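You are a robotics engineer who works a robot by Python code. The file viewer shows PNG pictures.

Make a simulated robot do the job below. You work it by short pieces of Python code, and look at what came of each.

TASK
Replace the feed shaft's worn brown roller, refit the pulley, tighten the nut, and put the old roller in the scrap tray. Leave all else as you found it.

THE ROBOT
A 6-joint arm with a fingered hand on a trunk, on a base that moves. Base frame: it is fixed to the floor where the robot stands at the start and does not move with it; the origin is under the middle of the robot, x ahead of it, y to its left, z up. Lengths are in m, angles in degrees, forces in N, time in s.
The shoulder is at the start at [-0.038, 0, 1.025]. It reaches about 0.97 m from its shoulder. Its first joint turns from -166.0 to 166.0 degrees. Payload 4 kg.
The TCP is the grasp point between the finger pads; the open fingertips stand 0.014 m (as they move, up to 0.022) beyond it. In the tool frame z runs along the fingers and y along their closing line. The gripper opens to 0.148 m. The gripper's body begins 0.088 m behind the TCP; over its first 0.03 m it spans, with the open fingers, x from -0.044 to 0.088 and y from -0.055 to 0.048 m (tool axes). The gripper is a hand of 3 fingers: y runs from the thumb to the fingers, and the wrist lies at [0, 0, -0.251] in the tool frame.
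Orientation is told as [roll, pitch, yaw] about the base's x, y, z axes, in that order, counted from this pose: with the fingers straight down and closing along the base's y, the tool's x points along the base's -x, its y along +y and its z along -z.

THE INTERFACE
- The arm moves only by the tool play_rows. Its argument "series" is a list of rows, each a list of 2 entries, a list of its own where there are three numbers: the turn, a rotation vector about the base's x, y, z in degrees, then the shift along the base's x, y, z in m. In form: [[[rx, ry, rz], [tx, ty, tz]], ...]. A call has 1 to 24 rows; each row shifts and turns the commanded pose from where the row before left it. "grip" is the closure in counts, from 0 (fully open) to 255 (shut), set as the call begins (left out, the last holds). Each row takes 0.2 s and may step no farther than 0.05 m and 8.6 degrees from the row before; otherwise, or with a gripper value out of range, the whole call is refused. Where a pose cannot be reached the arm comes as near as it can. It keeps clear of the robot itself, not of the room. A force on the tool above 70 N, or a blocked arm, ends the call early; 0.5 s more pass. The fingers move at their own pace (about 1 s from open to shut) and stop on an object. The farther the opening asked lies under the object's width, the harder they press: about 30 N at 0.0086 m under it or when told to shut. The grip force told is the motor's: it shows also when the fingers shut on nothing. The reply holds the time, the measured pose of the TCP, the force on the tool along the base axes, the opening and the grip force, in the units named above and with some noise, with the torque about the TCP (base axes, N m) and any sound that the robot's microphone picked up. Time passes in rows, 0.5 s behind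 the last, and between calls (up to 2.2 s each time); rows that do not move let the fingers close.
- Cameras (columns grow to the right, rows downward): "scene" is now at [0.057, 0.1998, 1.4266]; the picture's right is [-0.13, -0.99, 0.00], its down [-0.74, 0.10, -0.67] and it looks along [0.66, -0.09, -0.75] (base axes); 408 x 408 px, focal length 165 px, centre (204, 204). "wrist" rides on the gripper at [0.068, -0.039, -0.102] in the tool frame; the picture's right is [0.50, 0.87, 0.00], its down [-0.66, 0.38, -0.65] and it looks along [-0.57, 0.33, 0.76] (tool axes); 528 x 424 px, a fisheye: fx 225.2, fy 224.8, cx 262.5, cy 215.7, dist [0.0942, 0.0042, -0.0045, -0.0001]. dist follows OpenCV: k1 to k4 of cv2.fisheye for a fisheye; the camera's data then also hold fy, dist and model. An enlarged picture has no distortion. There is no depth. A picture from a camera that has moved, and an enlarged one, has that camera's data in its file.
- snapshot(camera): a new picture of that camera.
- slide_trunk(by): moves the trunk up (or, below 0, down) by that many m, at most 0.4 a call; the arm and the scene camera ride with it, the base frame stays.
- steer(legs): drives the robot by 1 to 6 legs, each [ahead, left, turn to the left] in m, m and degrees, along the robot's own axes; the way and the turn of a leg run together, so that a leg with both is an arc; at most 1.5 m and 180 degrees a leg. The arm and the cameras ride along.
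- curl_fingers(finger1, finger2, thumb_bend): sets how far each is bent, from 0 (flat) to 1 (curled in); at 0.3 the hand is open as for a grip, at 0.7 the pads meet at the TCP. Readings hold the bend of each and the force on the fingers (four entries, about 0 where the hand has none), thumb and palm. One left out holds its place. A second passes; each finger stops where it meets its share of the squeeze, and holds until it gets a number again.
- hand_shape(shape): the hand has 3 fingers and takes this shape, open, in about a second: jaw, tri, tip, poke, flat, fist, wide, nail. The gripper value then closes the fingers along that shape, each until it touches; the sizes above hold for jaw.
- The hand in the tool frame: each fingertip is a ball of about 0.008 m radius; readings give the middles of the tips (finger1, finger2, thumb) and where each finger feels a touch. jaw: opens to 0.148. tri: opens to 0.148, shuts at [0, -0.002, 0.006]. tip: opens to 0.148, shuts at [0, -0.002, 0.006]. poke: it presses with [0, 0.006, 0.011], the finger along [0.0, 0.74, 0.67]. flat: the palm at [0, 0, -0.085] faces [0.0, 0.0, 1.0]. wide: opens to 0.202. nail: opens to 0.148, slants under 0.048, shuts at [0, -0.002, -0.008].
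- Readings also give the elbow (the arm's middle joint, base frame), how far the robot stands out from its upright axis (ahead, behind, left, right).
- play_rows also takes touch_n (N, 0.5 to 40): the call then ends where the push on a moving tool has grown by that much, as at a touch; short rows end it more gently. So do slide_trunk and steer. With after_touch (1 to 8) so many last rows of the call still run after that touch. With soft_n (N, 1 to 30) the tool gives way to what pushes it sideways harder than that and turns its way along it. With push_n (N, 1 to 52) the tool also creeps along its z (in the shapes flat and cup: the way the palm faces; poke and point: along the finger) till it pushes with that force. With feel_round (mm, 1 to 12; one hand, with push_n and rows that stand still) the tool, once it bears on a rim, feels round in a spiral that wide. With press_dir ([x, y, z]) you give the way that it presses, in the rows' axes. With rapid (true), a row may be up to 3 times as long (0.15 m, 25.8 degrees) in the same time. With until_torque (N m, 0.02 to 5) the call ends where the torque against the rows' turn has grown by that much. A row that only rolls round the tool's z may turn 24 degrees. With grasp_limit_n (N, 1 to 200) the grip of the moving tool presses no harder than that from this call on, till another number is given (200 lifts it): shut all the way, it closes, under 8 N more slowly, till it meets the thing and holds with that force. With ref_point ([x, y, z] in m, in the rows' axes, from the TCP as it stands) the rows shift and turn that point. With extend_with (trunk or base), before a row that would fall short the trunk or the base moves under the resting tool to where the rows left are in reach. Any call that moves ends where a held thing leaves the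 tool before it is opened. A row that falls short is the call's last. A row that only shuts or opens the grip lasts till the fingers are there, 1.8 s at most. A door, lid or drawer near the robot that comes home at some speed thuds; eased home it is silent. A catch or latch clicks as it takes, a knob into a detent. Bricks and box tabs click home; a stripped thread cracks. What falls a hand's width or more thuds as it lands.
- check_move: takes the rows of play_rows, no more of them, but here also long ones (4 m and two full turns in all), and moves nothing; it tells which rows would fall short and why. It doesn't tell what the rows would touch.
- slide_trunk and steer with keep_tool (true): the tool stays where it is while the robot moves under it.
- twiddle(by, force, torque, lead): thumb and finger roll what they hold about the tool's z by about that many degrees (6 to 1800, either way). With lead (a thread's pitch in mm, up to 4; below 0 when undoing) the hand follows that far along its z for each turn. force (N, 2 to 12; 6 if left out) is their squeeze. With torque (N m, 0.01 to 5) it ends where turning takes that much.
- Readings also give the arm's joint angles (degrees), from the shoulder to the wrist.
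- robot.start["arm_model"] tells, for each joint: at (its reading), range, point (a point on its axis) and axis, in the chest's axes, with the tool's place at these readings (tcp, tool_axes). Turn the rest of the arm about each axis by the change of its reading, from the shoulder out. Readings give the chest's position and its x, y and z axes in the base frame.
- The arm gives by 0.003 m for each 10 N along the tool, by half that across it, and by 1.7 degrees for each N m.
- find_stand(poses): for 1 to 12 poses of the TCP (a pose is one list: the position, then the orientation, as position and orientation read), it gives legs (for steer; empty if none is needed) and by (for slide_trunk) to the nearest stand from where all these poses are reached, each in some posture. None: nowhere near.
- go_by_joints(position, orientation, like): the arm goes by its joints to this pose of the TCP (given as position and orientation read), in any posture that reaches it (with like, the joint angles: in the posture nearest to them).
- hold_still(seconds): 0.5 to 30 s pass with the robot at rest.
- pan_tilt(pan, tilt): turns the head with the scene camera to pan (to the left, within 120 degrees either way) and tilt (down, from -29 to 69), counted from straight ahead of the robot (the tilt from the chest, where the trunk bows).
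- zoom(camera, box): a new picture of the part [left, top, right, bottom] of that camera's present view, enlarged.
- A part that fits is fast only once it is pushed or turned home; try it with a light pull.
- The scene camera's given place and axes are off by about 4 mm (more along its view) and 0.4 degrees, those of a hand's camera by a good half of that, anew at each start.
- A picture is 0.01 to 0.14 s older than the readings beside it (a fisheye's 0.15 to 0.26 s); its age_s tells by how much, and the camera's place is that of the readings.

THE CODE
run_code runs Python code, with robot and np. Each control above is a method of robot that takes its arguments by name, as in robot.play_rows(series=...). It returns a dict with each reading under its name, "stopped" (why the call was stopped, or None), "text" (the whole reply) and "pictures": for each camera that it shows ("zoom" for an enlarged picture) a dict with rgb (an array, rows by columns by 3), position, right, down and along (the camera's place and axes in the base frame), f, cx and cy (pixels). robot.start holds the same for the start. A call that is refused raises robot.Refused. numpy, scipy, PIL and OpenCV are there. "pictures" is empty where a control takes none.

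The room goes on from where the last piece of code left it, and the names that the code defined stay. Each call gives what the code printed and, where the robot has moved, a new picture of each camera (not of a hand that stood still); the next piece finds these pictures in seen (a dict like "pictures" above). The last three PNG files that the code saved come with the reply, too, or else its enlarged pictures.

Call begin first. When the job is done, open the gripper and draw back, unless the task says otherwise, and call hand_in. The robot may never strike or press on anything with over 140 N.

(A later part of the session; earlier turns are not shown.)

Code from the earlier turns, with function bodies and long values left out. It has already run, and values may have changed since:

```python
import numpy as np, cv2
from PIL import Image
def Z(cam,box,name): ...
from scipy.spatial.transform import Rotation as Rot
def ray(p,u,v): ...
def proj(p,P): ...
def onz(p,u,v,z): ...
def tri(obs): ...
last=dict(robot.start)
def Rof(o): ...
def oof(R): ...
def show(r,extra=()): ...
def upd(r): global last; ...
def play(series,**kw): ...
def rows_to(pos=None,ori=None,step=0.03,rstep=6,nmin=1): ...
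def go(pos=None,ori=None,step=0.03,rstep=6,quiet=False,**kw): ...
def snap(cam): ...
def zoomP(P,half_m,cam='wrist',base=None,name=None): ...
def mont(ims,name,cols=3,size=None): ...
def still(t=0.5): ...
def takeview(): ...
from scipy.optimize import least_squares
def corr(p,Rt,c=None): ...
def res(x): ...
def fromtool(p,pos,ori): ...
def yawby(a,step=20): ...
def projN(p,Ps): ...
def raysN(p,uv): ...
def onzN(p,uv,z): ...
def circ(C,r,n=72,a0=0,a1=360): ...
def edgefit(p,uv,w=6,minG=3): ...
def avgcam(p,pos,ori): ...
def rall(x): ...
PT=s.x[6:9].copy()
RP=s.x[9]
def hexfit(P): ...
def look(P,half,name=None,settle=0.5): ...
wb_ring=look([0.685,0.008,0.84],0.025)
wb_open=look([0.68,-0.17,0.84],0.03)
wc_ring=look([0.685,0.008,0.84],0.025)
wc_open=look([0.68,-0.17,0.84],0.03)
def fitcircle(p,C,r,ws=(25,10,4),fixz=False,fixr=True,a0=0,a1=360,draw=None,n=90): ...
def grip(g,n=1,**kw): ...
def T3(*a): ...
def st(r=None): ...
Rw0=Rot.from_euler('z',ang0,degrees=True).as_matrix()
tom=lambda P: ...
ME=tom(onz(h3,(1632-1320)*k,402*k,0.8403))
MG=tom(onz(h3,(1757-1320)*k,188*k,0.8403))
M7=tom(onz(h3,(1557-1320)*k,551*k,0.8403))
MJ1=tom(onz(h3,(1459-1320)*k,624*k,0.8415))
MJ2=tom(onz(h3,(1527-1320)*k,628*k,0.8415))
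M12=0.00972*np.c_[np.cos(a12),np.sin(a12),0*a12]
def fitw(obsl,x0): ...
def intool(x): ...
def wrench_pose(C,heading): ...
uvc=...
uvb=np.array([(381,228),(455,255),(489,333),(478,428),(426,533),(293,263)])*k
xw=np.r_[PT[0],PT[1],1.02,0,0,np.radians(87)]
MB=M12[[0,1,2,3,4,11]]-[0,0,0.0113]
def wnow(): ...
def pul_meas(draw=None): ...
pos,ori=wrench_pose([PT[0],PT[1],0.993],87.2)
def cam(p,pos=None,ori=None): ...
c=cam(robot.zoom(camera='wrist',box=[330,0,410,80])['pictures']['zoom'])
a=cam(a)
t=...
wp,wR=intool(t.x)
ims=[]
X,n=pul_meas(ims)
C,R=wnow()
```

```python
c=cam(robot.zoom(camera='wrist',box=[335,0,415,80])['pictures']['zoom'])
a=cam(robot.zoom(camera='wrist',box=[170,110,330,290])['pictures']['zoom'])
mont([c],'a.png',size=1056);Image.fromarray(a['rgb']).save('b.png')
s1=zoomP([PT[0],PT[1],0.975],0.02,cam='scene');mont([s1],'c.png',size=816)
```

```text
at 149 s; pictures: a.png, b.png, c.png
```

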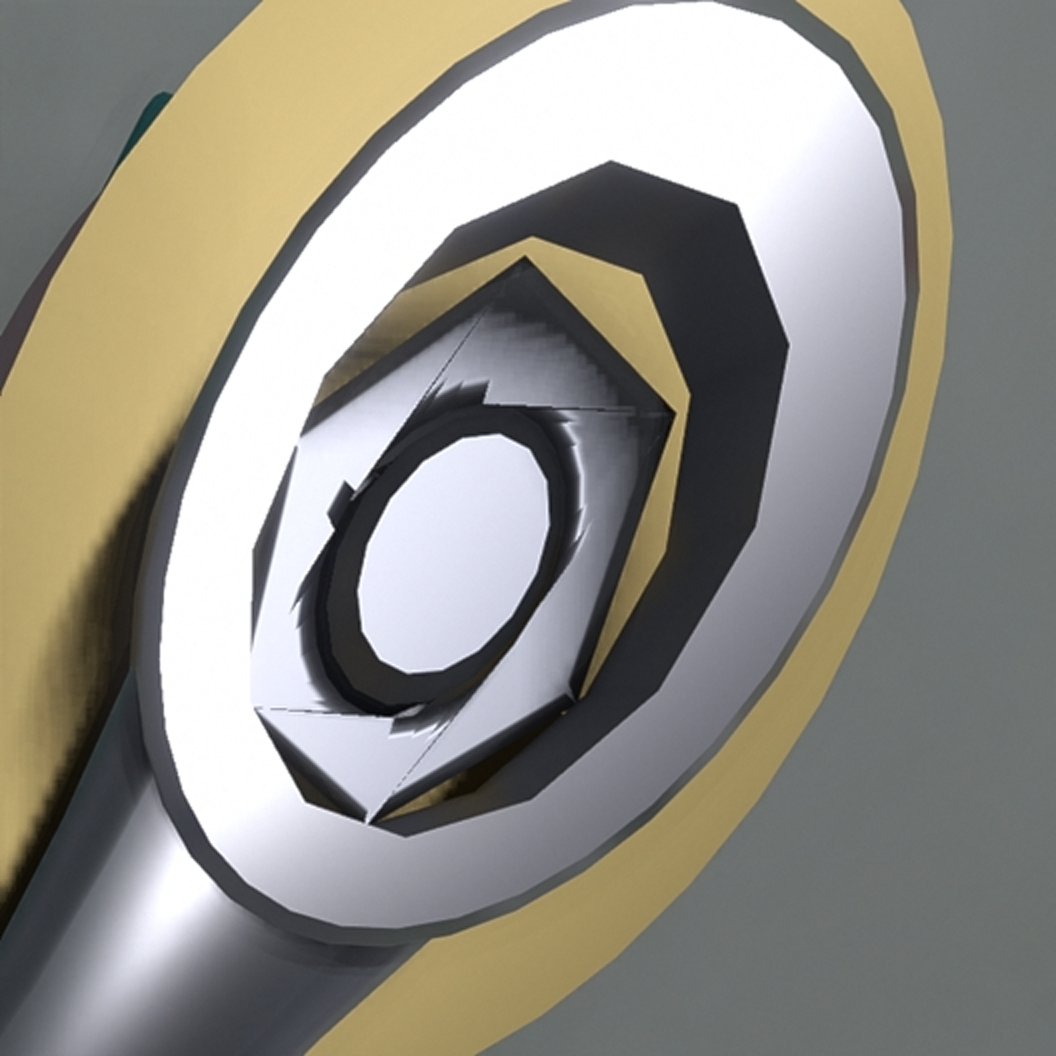

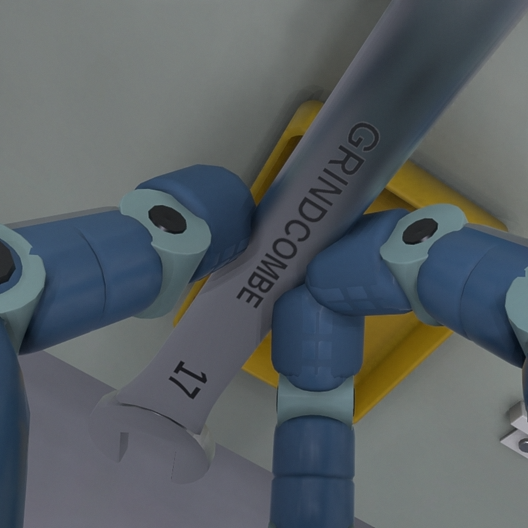

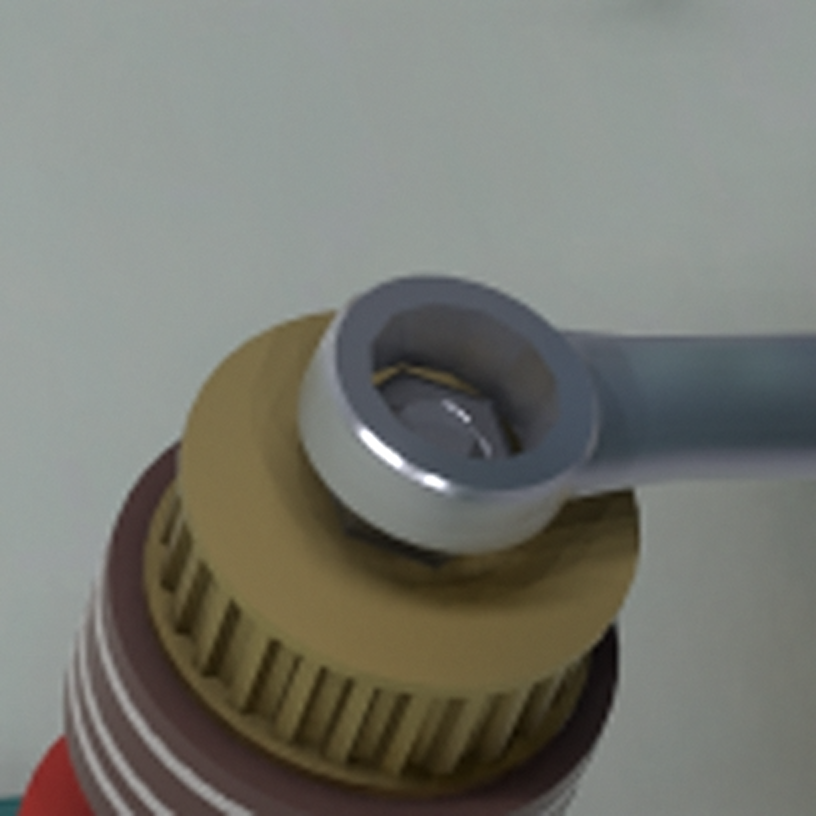

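```python
uvc=np.array([(611,160),(738,205),(789,345),(755,525),(659,690),(530,799),(407,837),(304,800),(251,700),(253,550),(323,381),(456,229)])*0.5
uvb=np.array([(531,236),(642,274),(690,396),(666,551),(581,698)])*0.5
MB=M12[[0,1,2,3,4]]-[0,0,0.0113]
C,R=wnow()
t=fitw([(c,M12,uvc,1),(c,MB,uvb,1),(a,[MG,ME,M7,MJ1,MJ2],np.array([(364,138),(251,297),(184,398),(120,432),(175,446)]),0.7)],np.r_[C,Rot.from_matrix(R).as_rotvec()])
print(t.x[:3],Rot.from_rotvec(t.x[3:]).as_euler('ZYX',degrees=True),t.fun.std(),intool(t.x)[0])
Pn=onzN(c,np.array([(526,256),(676,413),(575,703),(368,822),(255,709)])*0.5,0.9735);print(Pn,np.linalg.norm(Pn[:,:2]-X[:2],axis=1))
print(onzN(c,np.array([(454,554)])*0.5,0.9765),X)
```

```text
[0.493  0.0863 0.9871] [87.2493 -5.4649 -0.1754] 1.3925042887694612 [ 0.0926 -0.0092 -0.0195]
[[0.4891 0.0965 0.9735]
 [0.4989 0.0959 0.9735]
 [0.5033 0.0871 0.9735]
 [0.4979 0.0792 0.9735]
 [0.4895 0.08   0.9735]] [0.01   0.0101 0.0099 0.0094 0.0084]
[[0.4934 0.0877 0.9765]] [0.4934 0.0874 0.9661]
at 149 s; pictures: none, as the robot has not moved
```

```python
wp,wR=intool(t.x)
play([[[0,0,0],[0,0,0.01]]]*4);still();st()
pb=[(212,221),(117,295),(311,308),(222,385)];pc=[(187,240),(143,340),(310,277),(273,380)]
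for zz in (0.8415,0.8435):
    A=onzN(wb_open,pb,zz);B=onzN(wc_open,pc,zz)
    ra=onz(wb_ring,278,324,zz+0.0017);rb=onz(wc_ring,281,307,zz+0.0017)
    for Q,rr in((A,ra),(B,rb)):
        M=(Q-rr)@Rw0;d1=M[1]-M[0];d2=M[3]-M[2];u=(d1+d2)/np.linalg.norm(d1+d2);n=np.array([-u[1],u[0],0])
        print(zz,M[:,:2].ravel(),np.degrees(np.arctan2(d1[1],d1[0])),np.degrees(np.arctan2(d2[1],d2[0])),'w',(M[2]-M[0])@n,(M[3]-M[1])@n)
print([tri([(wb_open,*u),(wc_open,*v)]) for u,v in zip(pb,pc)])
a=cam(robot.zoom(camera='wrist',box=[178,235,238,295])['pictures']['zoom']);mont([a],'a.png',size=1056)
mont([wb_open,wc_open],'b.png',size=792)
```

```text
pos [0.4943, -0.0081, 1.0092] [-10.8, -3.4, -92.7] F [0.2, 0.18, -1.31] T [0.05, -0.01, -0.02] op 0.0216 29.7 ff [0.1, 0.0, 0.0, 0.0, 28.3, 0.1] tips [[0.0048, 0.0064, 0.0002], [-0.0048, 0.0069, 0.0007], [-0.0001, -0.019, 0.0056]] touch [None, None, [-0.0001, -0.0149, 0.0045]] None
0.8415 [-0.1819  0.0091 -0.1995  0.0046 -0.1772 -0.0069 -0.1948 -0.0128] -165.5431738405972 -161.47921835088187 w 0.016661899816156105 0.017963852435559154
0.8415 [-0.1819  0.0087 -0.1998  0.004  -0.1768 -0.0065 -0.1946 -0.013 ] -165.1137274034223 -159.8432867761161 w 0.01605742358852994 0.01777847579832352
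0.8435 [-0.1803  0.009  -0.1977  0.0045 -0.1756 -0.0068 -0.193  -0.0127] -165.54317384059726 -161.47921835088195 w 0.016510085791237143 0.017800175737740564
0.8435 [-0.1801  0.0086 -0.1978  0.0039 -0.175  -0.0064 -0.1926 -0.0129] -165.11372740342276 -159.8432867761158 w 0.015893089447873227 0.017596528144866435
[(array([ 0.6692, -0.1716,  0.8414]), [0.0, 0.0]), (array([ 0.6727, -0.1893,  0.8418]), [0.0001, 0.0001]), (array([ 0.6851, -0.1676,  0.8415]), [0.0004, 0.0004]), (array([ 0.6905, -0.1861,  0.8408]), [0.0001, 0.0001])]
at 150 s; pictures: scene, wrist, a.png, b.png
```

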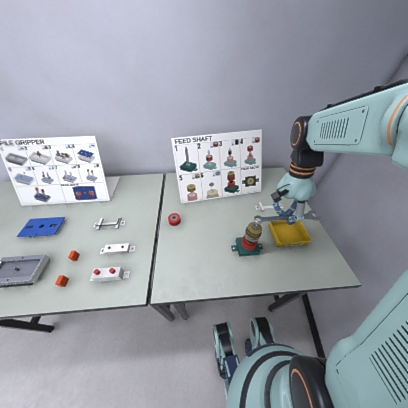

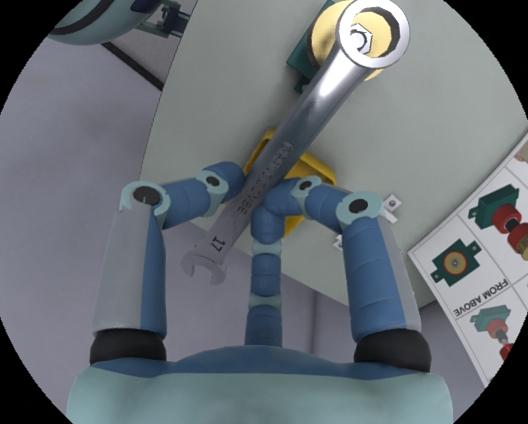

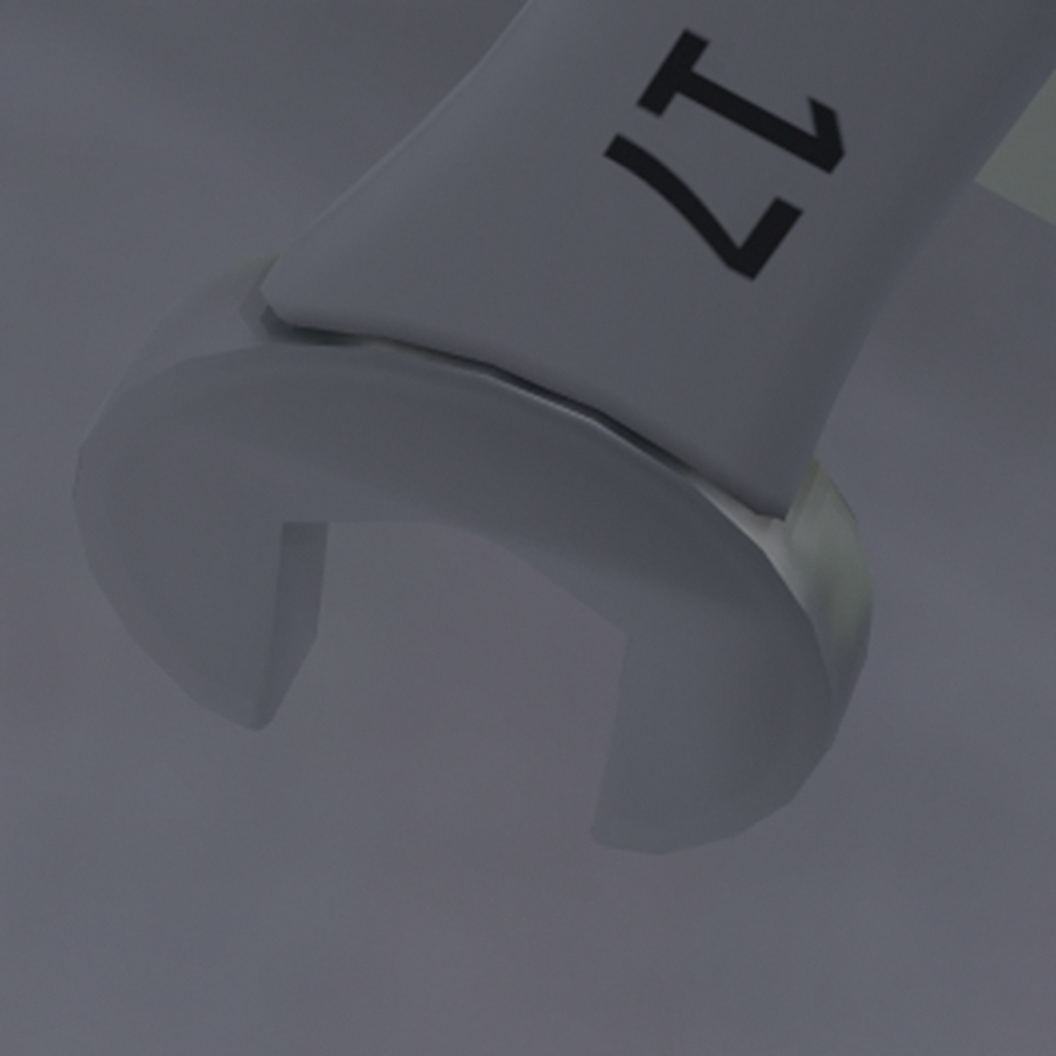

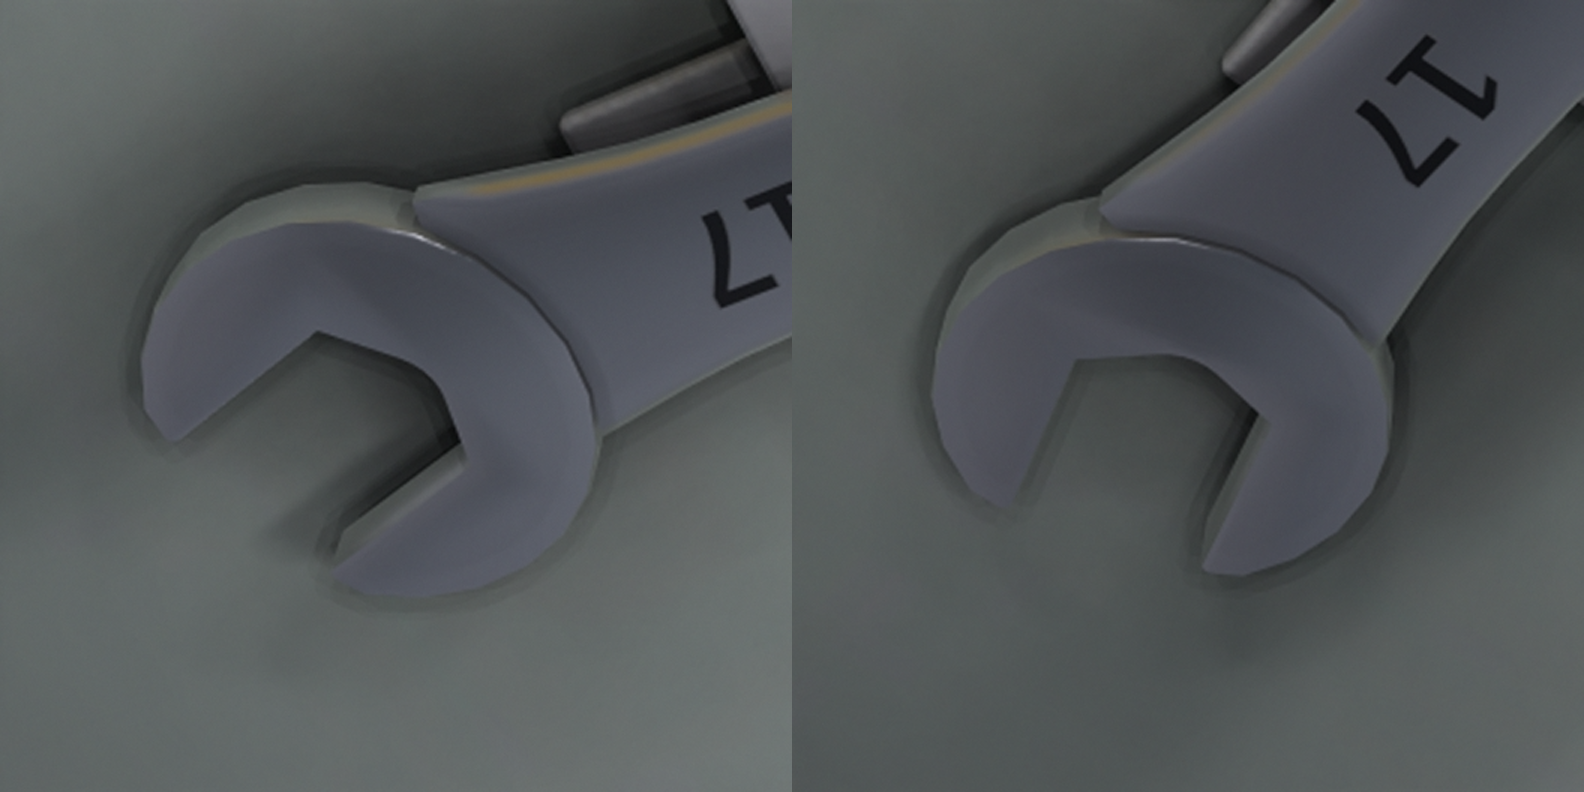

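```python
MJ=np.array([(-0.1810,0.0089,-0.002),(-0.1762,-0.0067,-0.002),(-0.1987,0.0043,-0.002),(-0.1937,-0.0129,-0.002)])
JC=np.array([-0.1833,-0.0002,-0.002]);JA=195.
c=cam(robot.zoom(camera='wrist',box=[330,0,410,80])['pictures']['zoom']);mont([c],'a.png',size=792)
uvc=np.array([(444,160),(528,190),(565,283),(548,402),(488,515),(402,588),(317,613),(247,587),(210,517),(211,413),(254,301),(342,202)])*2/3
uvb=np.array([(381,228),(455,255),(489,333),(478,428),(426,533),(293,263)])*2/3
MB=M12[[0,1,2,3,4,11]]-[0,0,0.0113]
C,R=wnow()
t=fitw([(c,M12,uvc,1),(c,MB,uvb,1),(a,MJ,np.array([(283,522),(627,634),(260,730),(594,835)])*0.5,0.7)],np.r_[C,Rot.from_matrix(R).as_rotvec()])
print(t.x[:3],Rot.from_rotvec(t.x[3:]).as_euler('ZYX',degrees=True),t.fun.std(),t.fun[-8:],intool(t.x)[0])
wp,wR=intool(t.x)
def jaw_pose(Cj,heading):
    Rw=Rot.from_euler('z',heading,degrees=True).as_matrix()
    return wrench_pose(np.array(Cj)-Rw@JC,heading)
def uv2(a): return np.array([np.cos(np.radians(a)),np.sin(np.radians(a)),0])
NA=57.3;H=NA+120-JA
pos,ori=jaw_pose(np.r_[PT[:2],1.01]-0.022*uv2(H+JA),H);print(H,pos,ori)
print(robot.check_move(series=rows_to(pos,ori,0.05,8.5))['text'])
```

```text
[0.4935 0.0867 1.0153] [87.3145  0.212  -0.0392] 1.5771961663285403 [ 1.5994  0.8843 -4.8596 -3.2787  1.9823  0.8498  2.1374  1.2106] [ 0.0941 -0.0074 -0.0105]
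-17.69999999999999 [0.5984 0.0554 1.0056] [-10.8393  -3.188  162.2877]
every row is in reach
fingertips at the last pose, as now bent (base frame): [[0.6, 0.049, 1.005], [0.591, 0.052, 1.005], [0.604, 0.075, 1.005]]
at 150 s; pictures: scene, wrist, a.png
```

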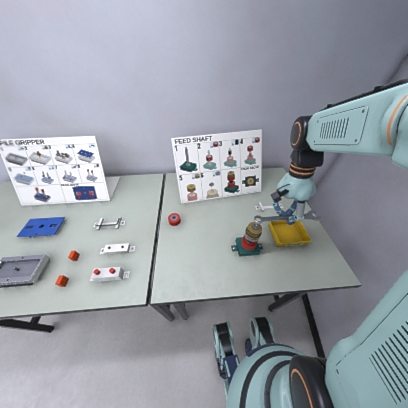

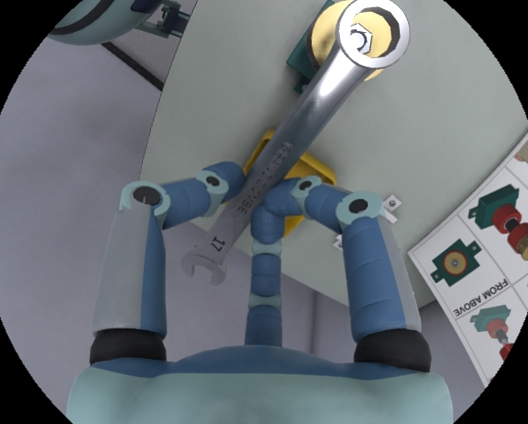

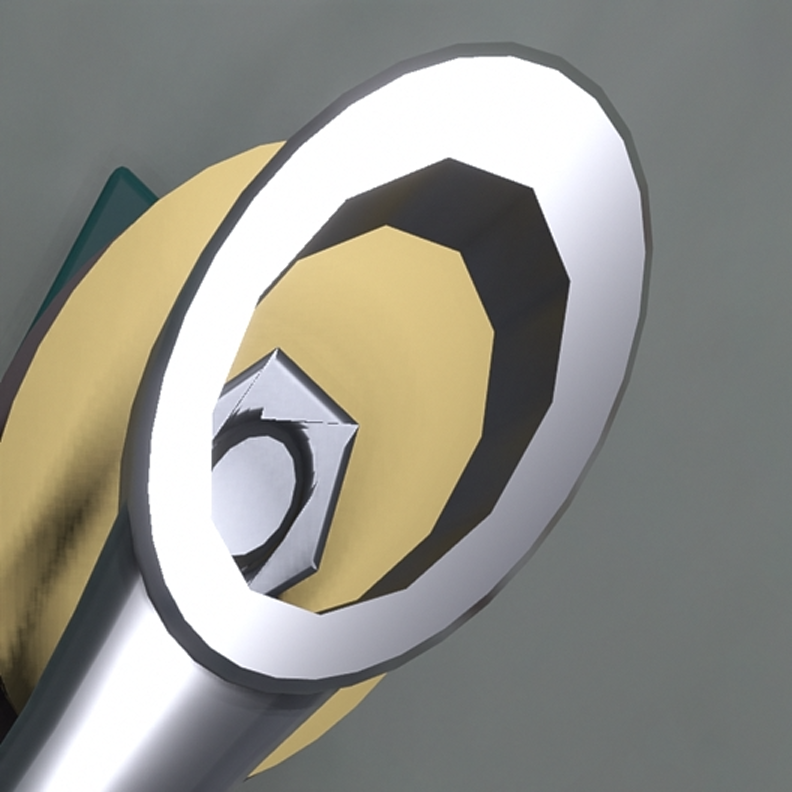

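```python
go(np.array(last['position'])+[0,0,0.015],None,quiet=True)
go(pos+[0,0,0.015],ori,step=0.02,rstep=5)
pos,ori=jaw_pose(np.r_[PT[:2],0.985]-0.022*uv2(H+JA),H)
go(pos,ori,step=0.01);still();st()
def jnow():
    C,R=wnow();return C+R@JC,Rot.from_matrix(R).as_euler('ZYX',degrees=True)
def jview(name='a.png',size=792):
    p=look(jnow()[0]*0.5+0.5*np.r_[PT[:2],0.97],0.035,settle=0);im=p['rgb'].copy();C,R=wnow()
    for u in projN(p,MJ@R.T+C): cv2.circle(im,(int(u[0]),int(u[1])),1,(255,0,0),-1)
    for u in projN(p,circ(PT,RP,36)): cv2.circle(im,(int(u[0]),int(u[1])),1,(0,255,0),-1)
    for u in projN(p,circ(np.r_[PT[:2],0.974],0.0098,6,NA,NA+360)): cv2.circle(im,(int(u[0]),int(u[1])),1,(0,255,255),-1)
    s=zoomP([PT[0]+0.005,PT[1],0.975],0.035,cam='scene');mont([im,s],name,size=size);return p,s
p,s1=jview();print(jnow())
```

```text
{'clock': 155.7, 'position': [0.5982, 0.0568, 1.0204], 'orientation': [-11.1, -3.3, 162.2], 'wrist_force': [-0.1, 0.6, -1.1], 'torque': [-0.01, -0.01, -0.03], 'opening': 0.0216, 'grip_force': 30.2, 'stopped': None}
{'clock': 156.9, 'position': [0.5991, 0.0567, 0.9807], 'orientation': [-11.0, -3.3, 162.2], 'wrist_force': [-0.1, -0.3, -1.5], 'torque': [-0.04, -0.02, 0.01], 'opening': 0.0216, 'grip_force': 30.4, 'stopped': None}
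pos [0.5987, 0.0556, 0.981] [-11.1, -3.2, 162.4] F [-0.13, -0.33, -1.19] T [0.0, 0.0, 0.0] op 0.0216 29.3 ff [0.0, 0.0, 0.0, 0.0, 28.3, 0.1] tips [[0.0048, 0.0064, 0.0002], [-0.0048, 0.0069, 0.0007], [-0.0001, -0.019, 0.0056]] touch [None, None, [-0.0002, -0.0148, 0.005]] None
(array([0.5157, 0.0872, 0.9854]), array([-17.6022,   0.012 ,   0.2603]))
at 157 s; pictures: scene, wrist, a.png
```

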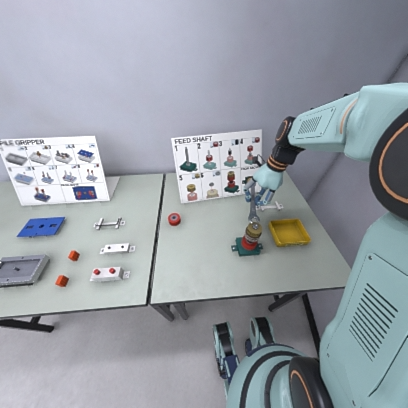

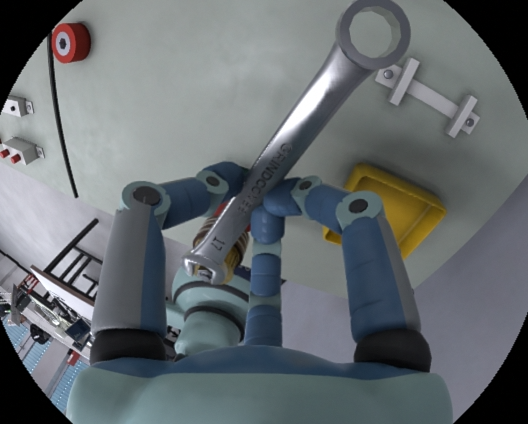

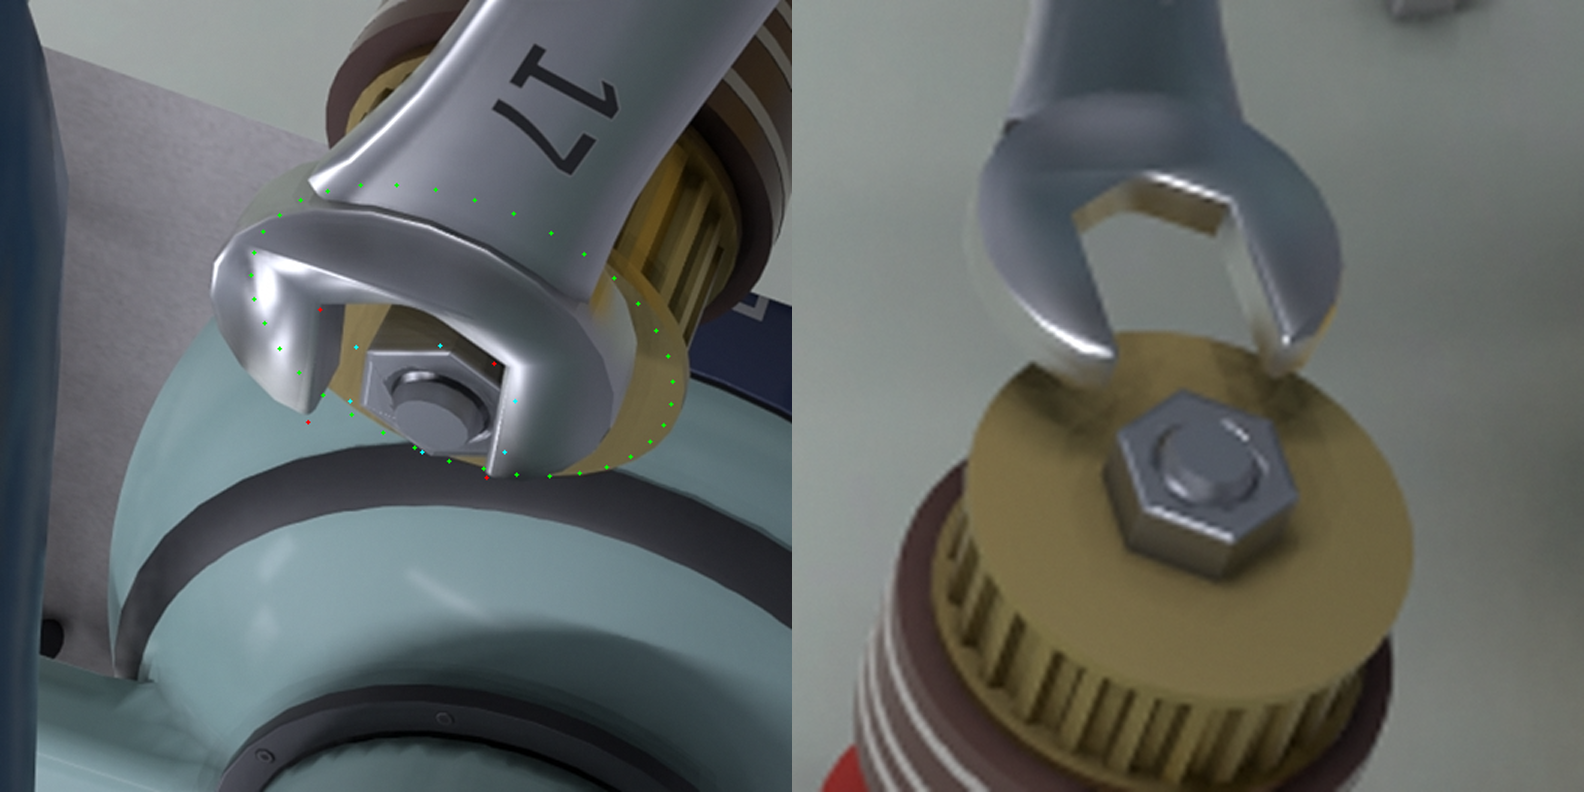

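```python
play([[[0,0,0],[0,0,-0.0025]]]*4);still();st()
p,s1=jview();print(jnow())
```

```text
pos [0.5985, 0.0565, 0.971] [-11.1, -3.2, 162.4] F [0.06, 0.08, -1.31] T [-0.02, -0.03, -0.01] op 0.0216 29.9 ff [0.1, 0.0, 0.0, 0.0, 28.3, 0.0] tips [[0.0048, 0.0064, 0.0002], [-0.0048, 0.0069, 0.0007], [-0.0001, -0.019, 0.0056]] touch [None, None, [-0.0005, -0.0144, 0.0051]] None
(array([0.5155, 0.0881, 0.9754]), array([-17.6022,   0.012 ,   0.2603]))
at 159 s; pictures: scene, wrist, a.png
```

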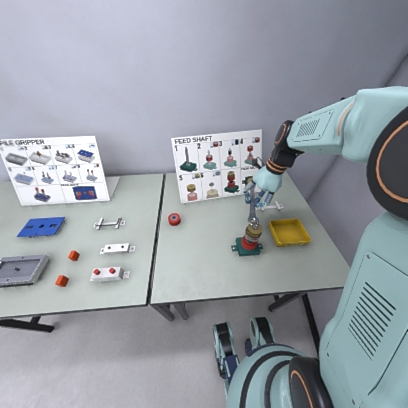

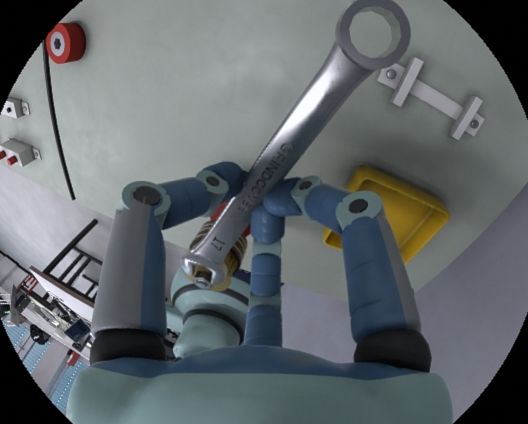

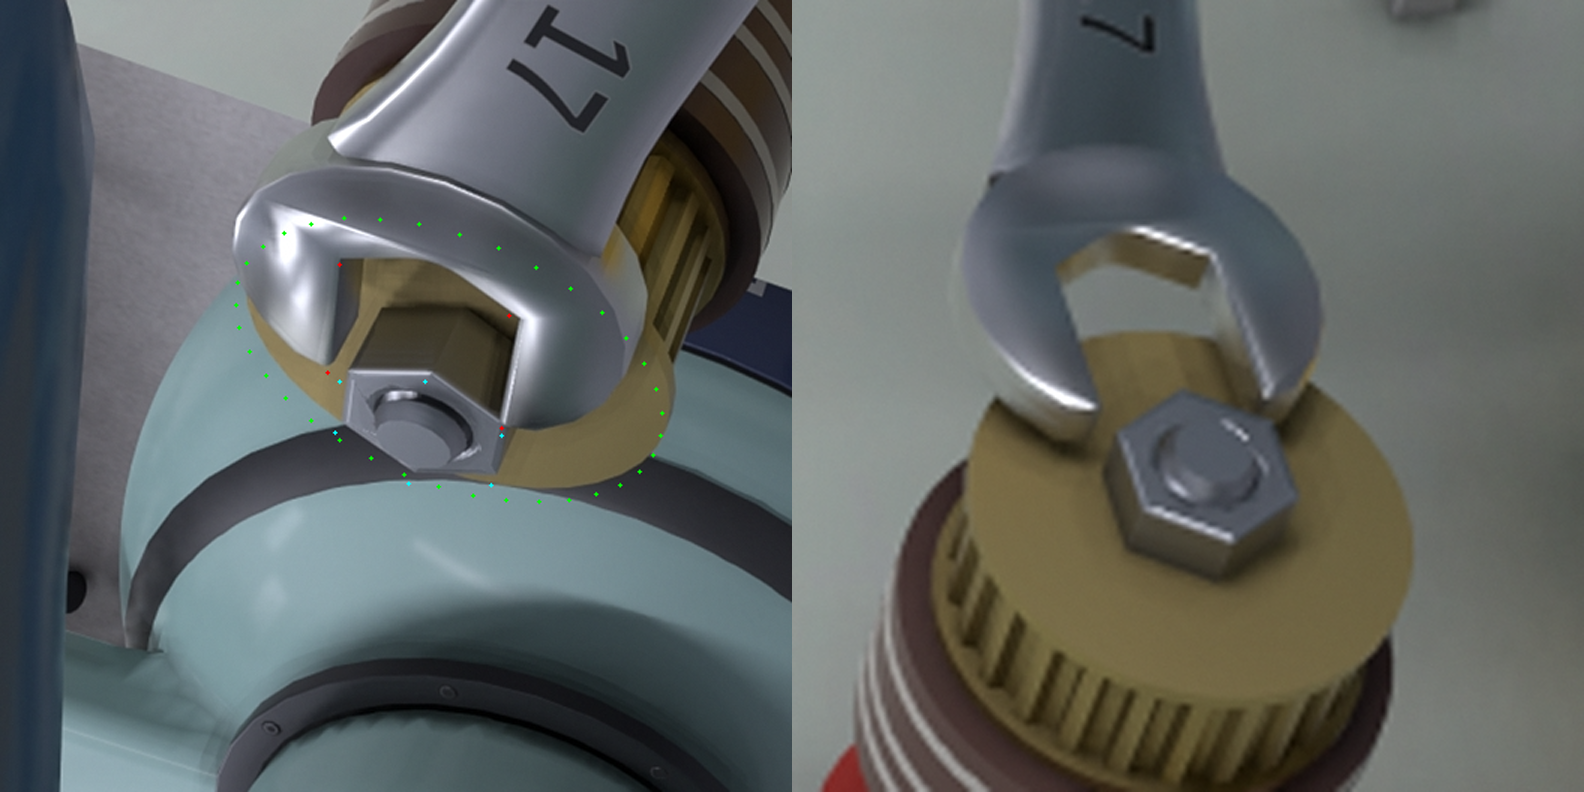

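```python
k=2/3
nutuv=np.array([(349,372),(432,371),(506,425),(498,471),(417,471),(344,423)])*k
jawuv=np.array([(340,258),(523,318),(327,364),(506,426)])*k
for zn,zj in ((0.974,0.9754),(0.9755,0.9765)):
    N=onzN(p,nutuv,zn);J=onzN(p,jawuv,zj);cN,rN,aN=hexfit(N)
    u=(J[2]+J[3]-J[0]-J[1]);u/=np.linalg.norm(u);n=np.array([-u[1],u[0],0])
    print(cN,rN,aN,'jaw dir',np.degrees(np.arctan2(u[1],u[0])),'lat',(J-cN)@n*1000,'along',(J-cN)@u*1000)
ks=408/792
nuts=(np.array([(1184,390),(1273,421),(1297,497),(1230,543),(1138,514),(1116,439)])-[792,0])*ks
jaws=(np.array([(1057,264),(1213,249),(1094,408),(1266,396)])-[792,0])*ks
N=onzN(s1,nuts,0.974);cN,rN,aN=hexfit(N)
for dz in (0,0.001,0.002):
    J=onzN(s1,jaws,0.974+dz);u=(J[2]+J[3]-J[0]-J[1]);u/=np.linalg.norm(u);n=np.array([-u[1],u[0],0])
    print(cN,rN,aN,'jaw dir',np.degrees(np.arctan2(u[1],u[0])),'lat',(J-cN)@n*1000,'along',(J-cN)@u*1000)
```

```text
[0.4959 0.0875 0.974 ] 0.009434824639870146 58.02745011498288 jaw dir 177.69217773137268 lat [-9.5783  8.0766 -9.981   8.4793] along [-25.0038 -25.111   -7.1525  -6.6781]
[0.4985 0.087  0.9755] 0.009294486312282739 58.02745011498282 jaw dir 177.6921777313727 lat [-9.5815  7.8781 -9.9797  8.2764] along [-24.0509 -24.1569  -6.397   -5.9279]
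[0.4908 0.0873 0.974 ] 0.009808370238150252 57.024119701320295 jaw dir 174.95581063640324 lat [ -9.4125   8.1186 -10.0158   8.722 ] along [-26.9785 -28.1113  -8.0274  -8.6196]
[0.4908 0.0873 0.974 ] 0.009808370238150252 57.024119701320295 jaw dir 174.95581063640313 lat [ -9.8001   7.6923 -10.4021   8.2943] along [-26.2649 -27.3951  -7.3556  -7.9465]
[0.4908 0.0873 0.974 ] 0.009808370238150252 57.024119701320295 jaw dir 174.95581063640316 lat [-10.1877   7.2659 -10.7884   7.8666] along [-25.5512 -26.6789  -6.6839  -7.2735]
at 159 s; pictures: none, as the robot has not moved
```

```python
play([[[0,0,0],[0,-0.0007,-0.0005]]])
r=play([[[0,0,0],0.001*uv2(177.3)]]*21,touch_n=4);st()
still();st()
p,s1=jview();print(jnow())
```

```text
pos [0.5771, 0.0543, 0.9712] [-11.2, -3.2, 162.2] F [2.7, 0.0, -1.2] T [0.02, -0.01, -0.09] op 0.0216 29.9 ff [0.0, 0.0, 0.0, 0.1, 29.0, 0.1] tips [[0.0045, 0.0072, 0.0001], [-0.0048, 0.0069, 0.0007], [-0.0001, -0.019, 0.0056]] touch [None, None, [-0.0002, -0.0155, 0.005]] None
pos [0.5771, 0.0543, 0.9712] [-11.2, -3.2, 162.2] F [2.72, -0.32, -1.25] T [-0.03, -0.06, -0.08] op 0.0216 30.1 ff [0.0, 0.0, 0.0, 0.0, 28.9, 0.0] tips [[0.0045, 0.0072, 0.0001], [-0.0048, 0.0069, 0.0007], [-0.0001, -0.019, 0.0056]] touch [None, None, [-0.0003, -0.0151, 0.0053]] None
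(array([0.4942, 0.0862, 0.9757]), array([-17.8078,   0.012 ,   0.3601]))
at 164 s; pictures: scene, wrist, a.png
```

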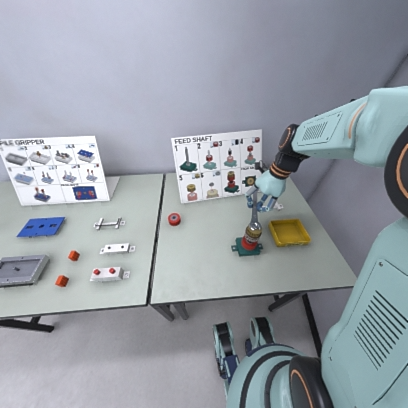

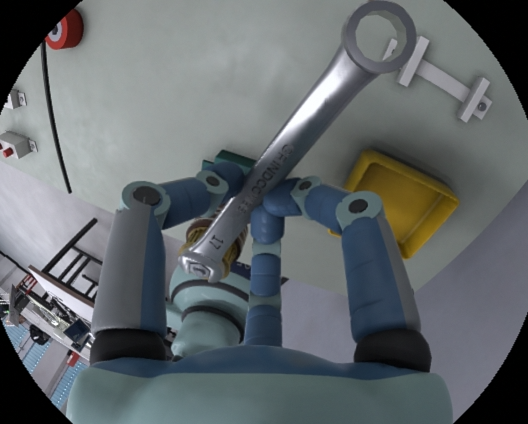

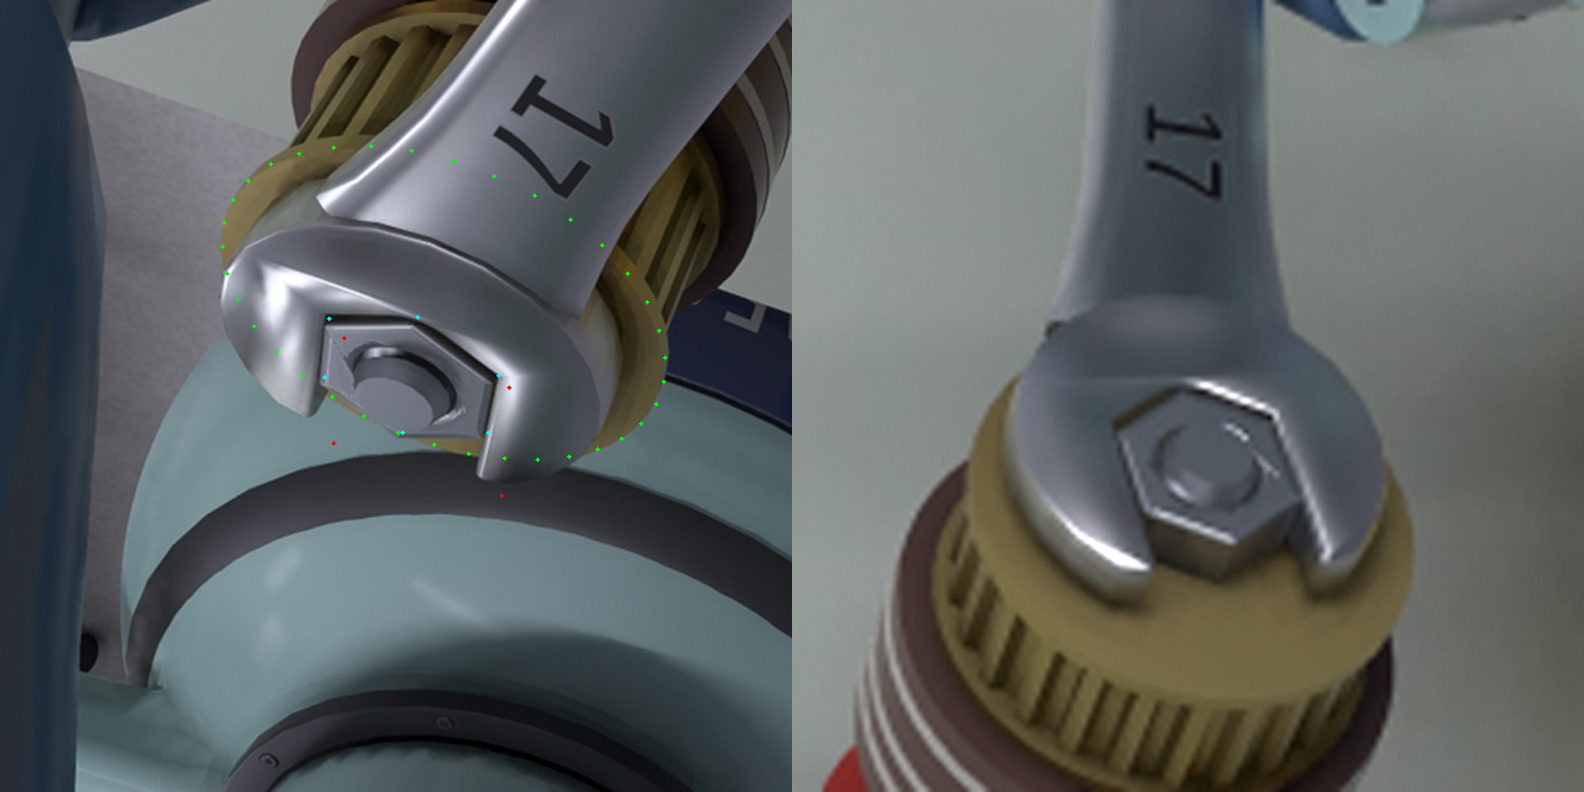

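```python
def nut_torque(r=None):
    r=r or last;F=np.array(r.get('mean force',r['wrist_force']));d=np.array(r['position'])-np.r_[PT[:2],r['position'][2]];e=d/np.linalg.norm(d)
    return dict(Tz=round(float(np.cross(d,F)[2]+r['torque'][2]),2),Fr=round(float(F@e),1),Ft=round(float(np.cross(e,F)[2]),1),Fz=round(float(F[2]),1),ang=round(float(np.degrees(np.arctan2(d[1],d[0]))),1),rad=round(float(np.linalg.norm(d)),4))
def turn(a,n=1,dr=0,dz=0,**kw):
    ref=np.r_[PT[:2],last['position'][2]]-np.array(last['position']);e=-ref/np.linalg.norm(ref)
    return play([[[0,0,a/n],e*dr/n+np.array([0,0,dz/n])]]*n,ref_point=[float(x) for x in ref],**kw)
print(nut_torque())
for i in range(5):
    r=turn(2,2);print(nut_torque(),r['opening'],r['fingertips'],r['stopped'])
    if abs(nut_torque()['Ft'])>18: break
p,s1=jview()
```

```text
{'Tz': -0.01, 'Fr': 2.6, 'Ft': 0.7, 'Fz': -1.2, 'ang': -22.1, 'rad': 0.0902}
{'Tz': 0.11, 'Fr': 3.3, 'Ft': 1.6, 'Fz': -1.6, 'ang': -20.0, 'rad': 0.092} 0.0216 [[0.0045, 0.0072, 0.0001], [-0.0048, 0.0069, 0.0007], [-0.0001, -0.019, 0.0056]] None
{'Tz': -0.17, 'Fr': 2.6, 'Ft': -1.2, 'Fz': -0.5, 'ang': -19.1, 'rad': 0.0921} 0.0215 [[0.0031, 0.008, -0.0003], [-0.0048, 0.0069, 0.0007], [-0.0001, -0.019, 0.0056]] None
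{'Tz': -0.66, 'Fr': 5.3, 'Ft': -5.9, 'Fz': -1.2, 'ang': -18.1, 'rad': 0.0913} 0.0212 [[0.0041, 0.0092, 0.0001], [-0.0064, 0.0084, 0.0011], [0.0006, -0.0177, 0.0054]] None
{'Tz': -0.74, 'Fr': 5.1, 'Ft': -7.2, 'Fz': -1.7, 'ang': -16.1, 'rad': 0.0909} 0.0212 [[0.0041, 0.0092, 0.0001], [-0.0058, 0.0086, 0.0009], [0.0006, -0.0177, 0.0054]] None
{'Tz': -0.78, 'Fr': 6.9, 'Ft': -7.6, 'Fz': -2.6, 'ang': -14.2, 'rad': 0.0906} 0.0211 [[0.0041, 0.0092, 0.0001], [-0.0058, 0.0086, 0.0009], [0.0006, -0.0177, 0.0054]] None
at 168 s; pictures: scene, wrist, a.png
```

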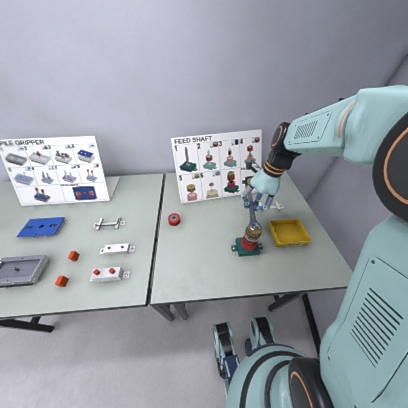

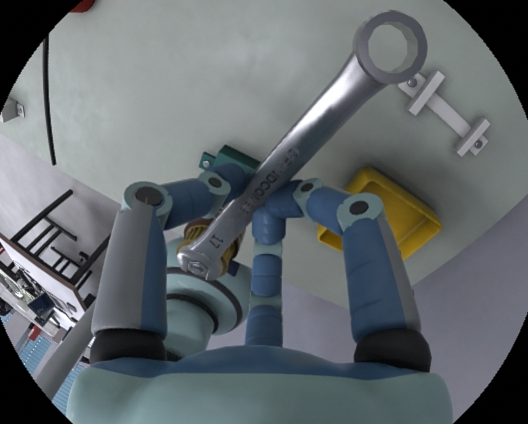

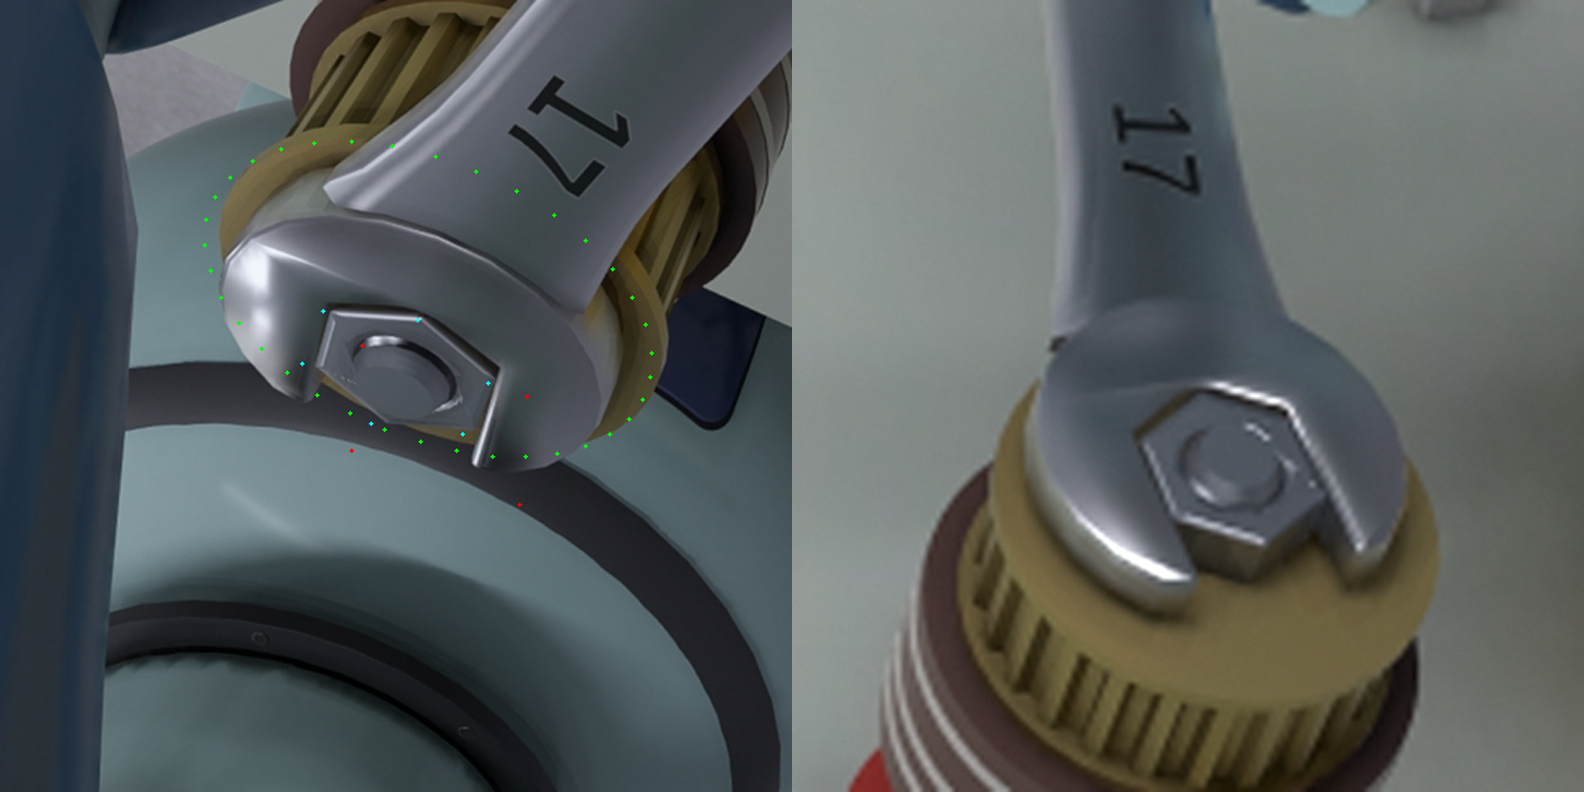

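```python
log=[]
for i in range(8):
    fr=nut_torque()['Fr']
    r=turn(4,3,dr=(0.0004 if fr>5 else 0));q=nut_torque();log.append(q);print(q,r['opening'],r['stopped'])
    if abs(q['Ft'])>18 or r['stopped']: break
p,s1=jview()
```

```text
{'Tz': -0.82, 'Fr': 3.7, 'Ft': -7.9, 'Fz': -1.6, 'ang': -9.3, 'rad': 0.092} 0.0211 None
{'Tz': -0.44, 'Fr': 5.9, 'Ft': -4.0, 'Fz': -1.2, 'ang': -5.5, 'rad': 0.0913} 0.0212 None
{'Tz': -0.37, 'Fr': 1.8, 'Ft': -3.4, 'Fz': -1.9, 'ang': 0.3, 'rad': 0.0912} 0.0212 None
{'Tz': -0.18, 'Fr': 1.8, 'Ft': -1.6, 'Fz': -1.2, 'ang': 3.7, 'rad': 0.091} 0.0212 None
{'Tz': -0.17, 'Fr': -0.3, 'Ft': -1.8, 'Fz': -1.1, 'ang': 8.2, 'rad': 0.0919} 0.0212 None
{'Tz': 0.05, 'Fr': -0.4, 'Ft': 0.2, 'Fz': -1.0, 'ang': 12.6, 'rad': 0.0916} 0.0211 None
{'Tz': -0.08, 'Fr': 1.6, 'Ft': -0.3, 'Fz': -0.8, 'ang': 15.7, 'rad': 0.092} 0.0211 None
{'Tz': -0.0, 'Fr': 1.6, 'Ft': -0.0, 'Fz': -1.9, 'ang': 19.9, 'rad': 0.0916} 0.0211 None
at 176 s; pictures: scene, wrist, a.png
```

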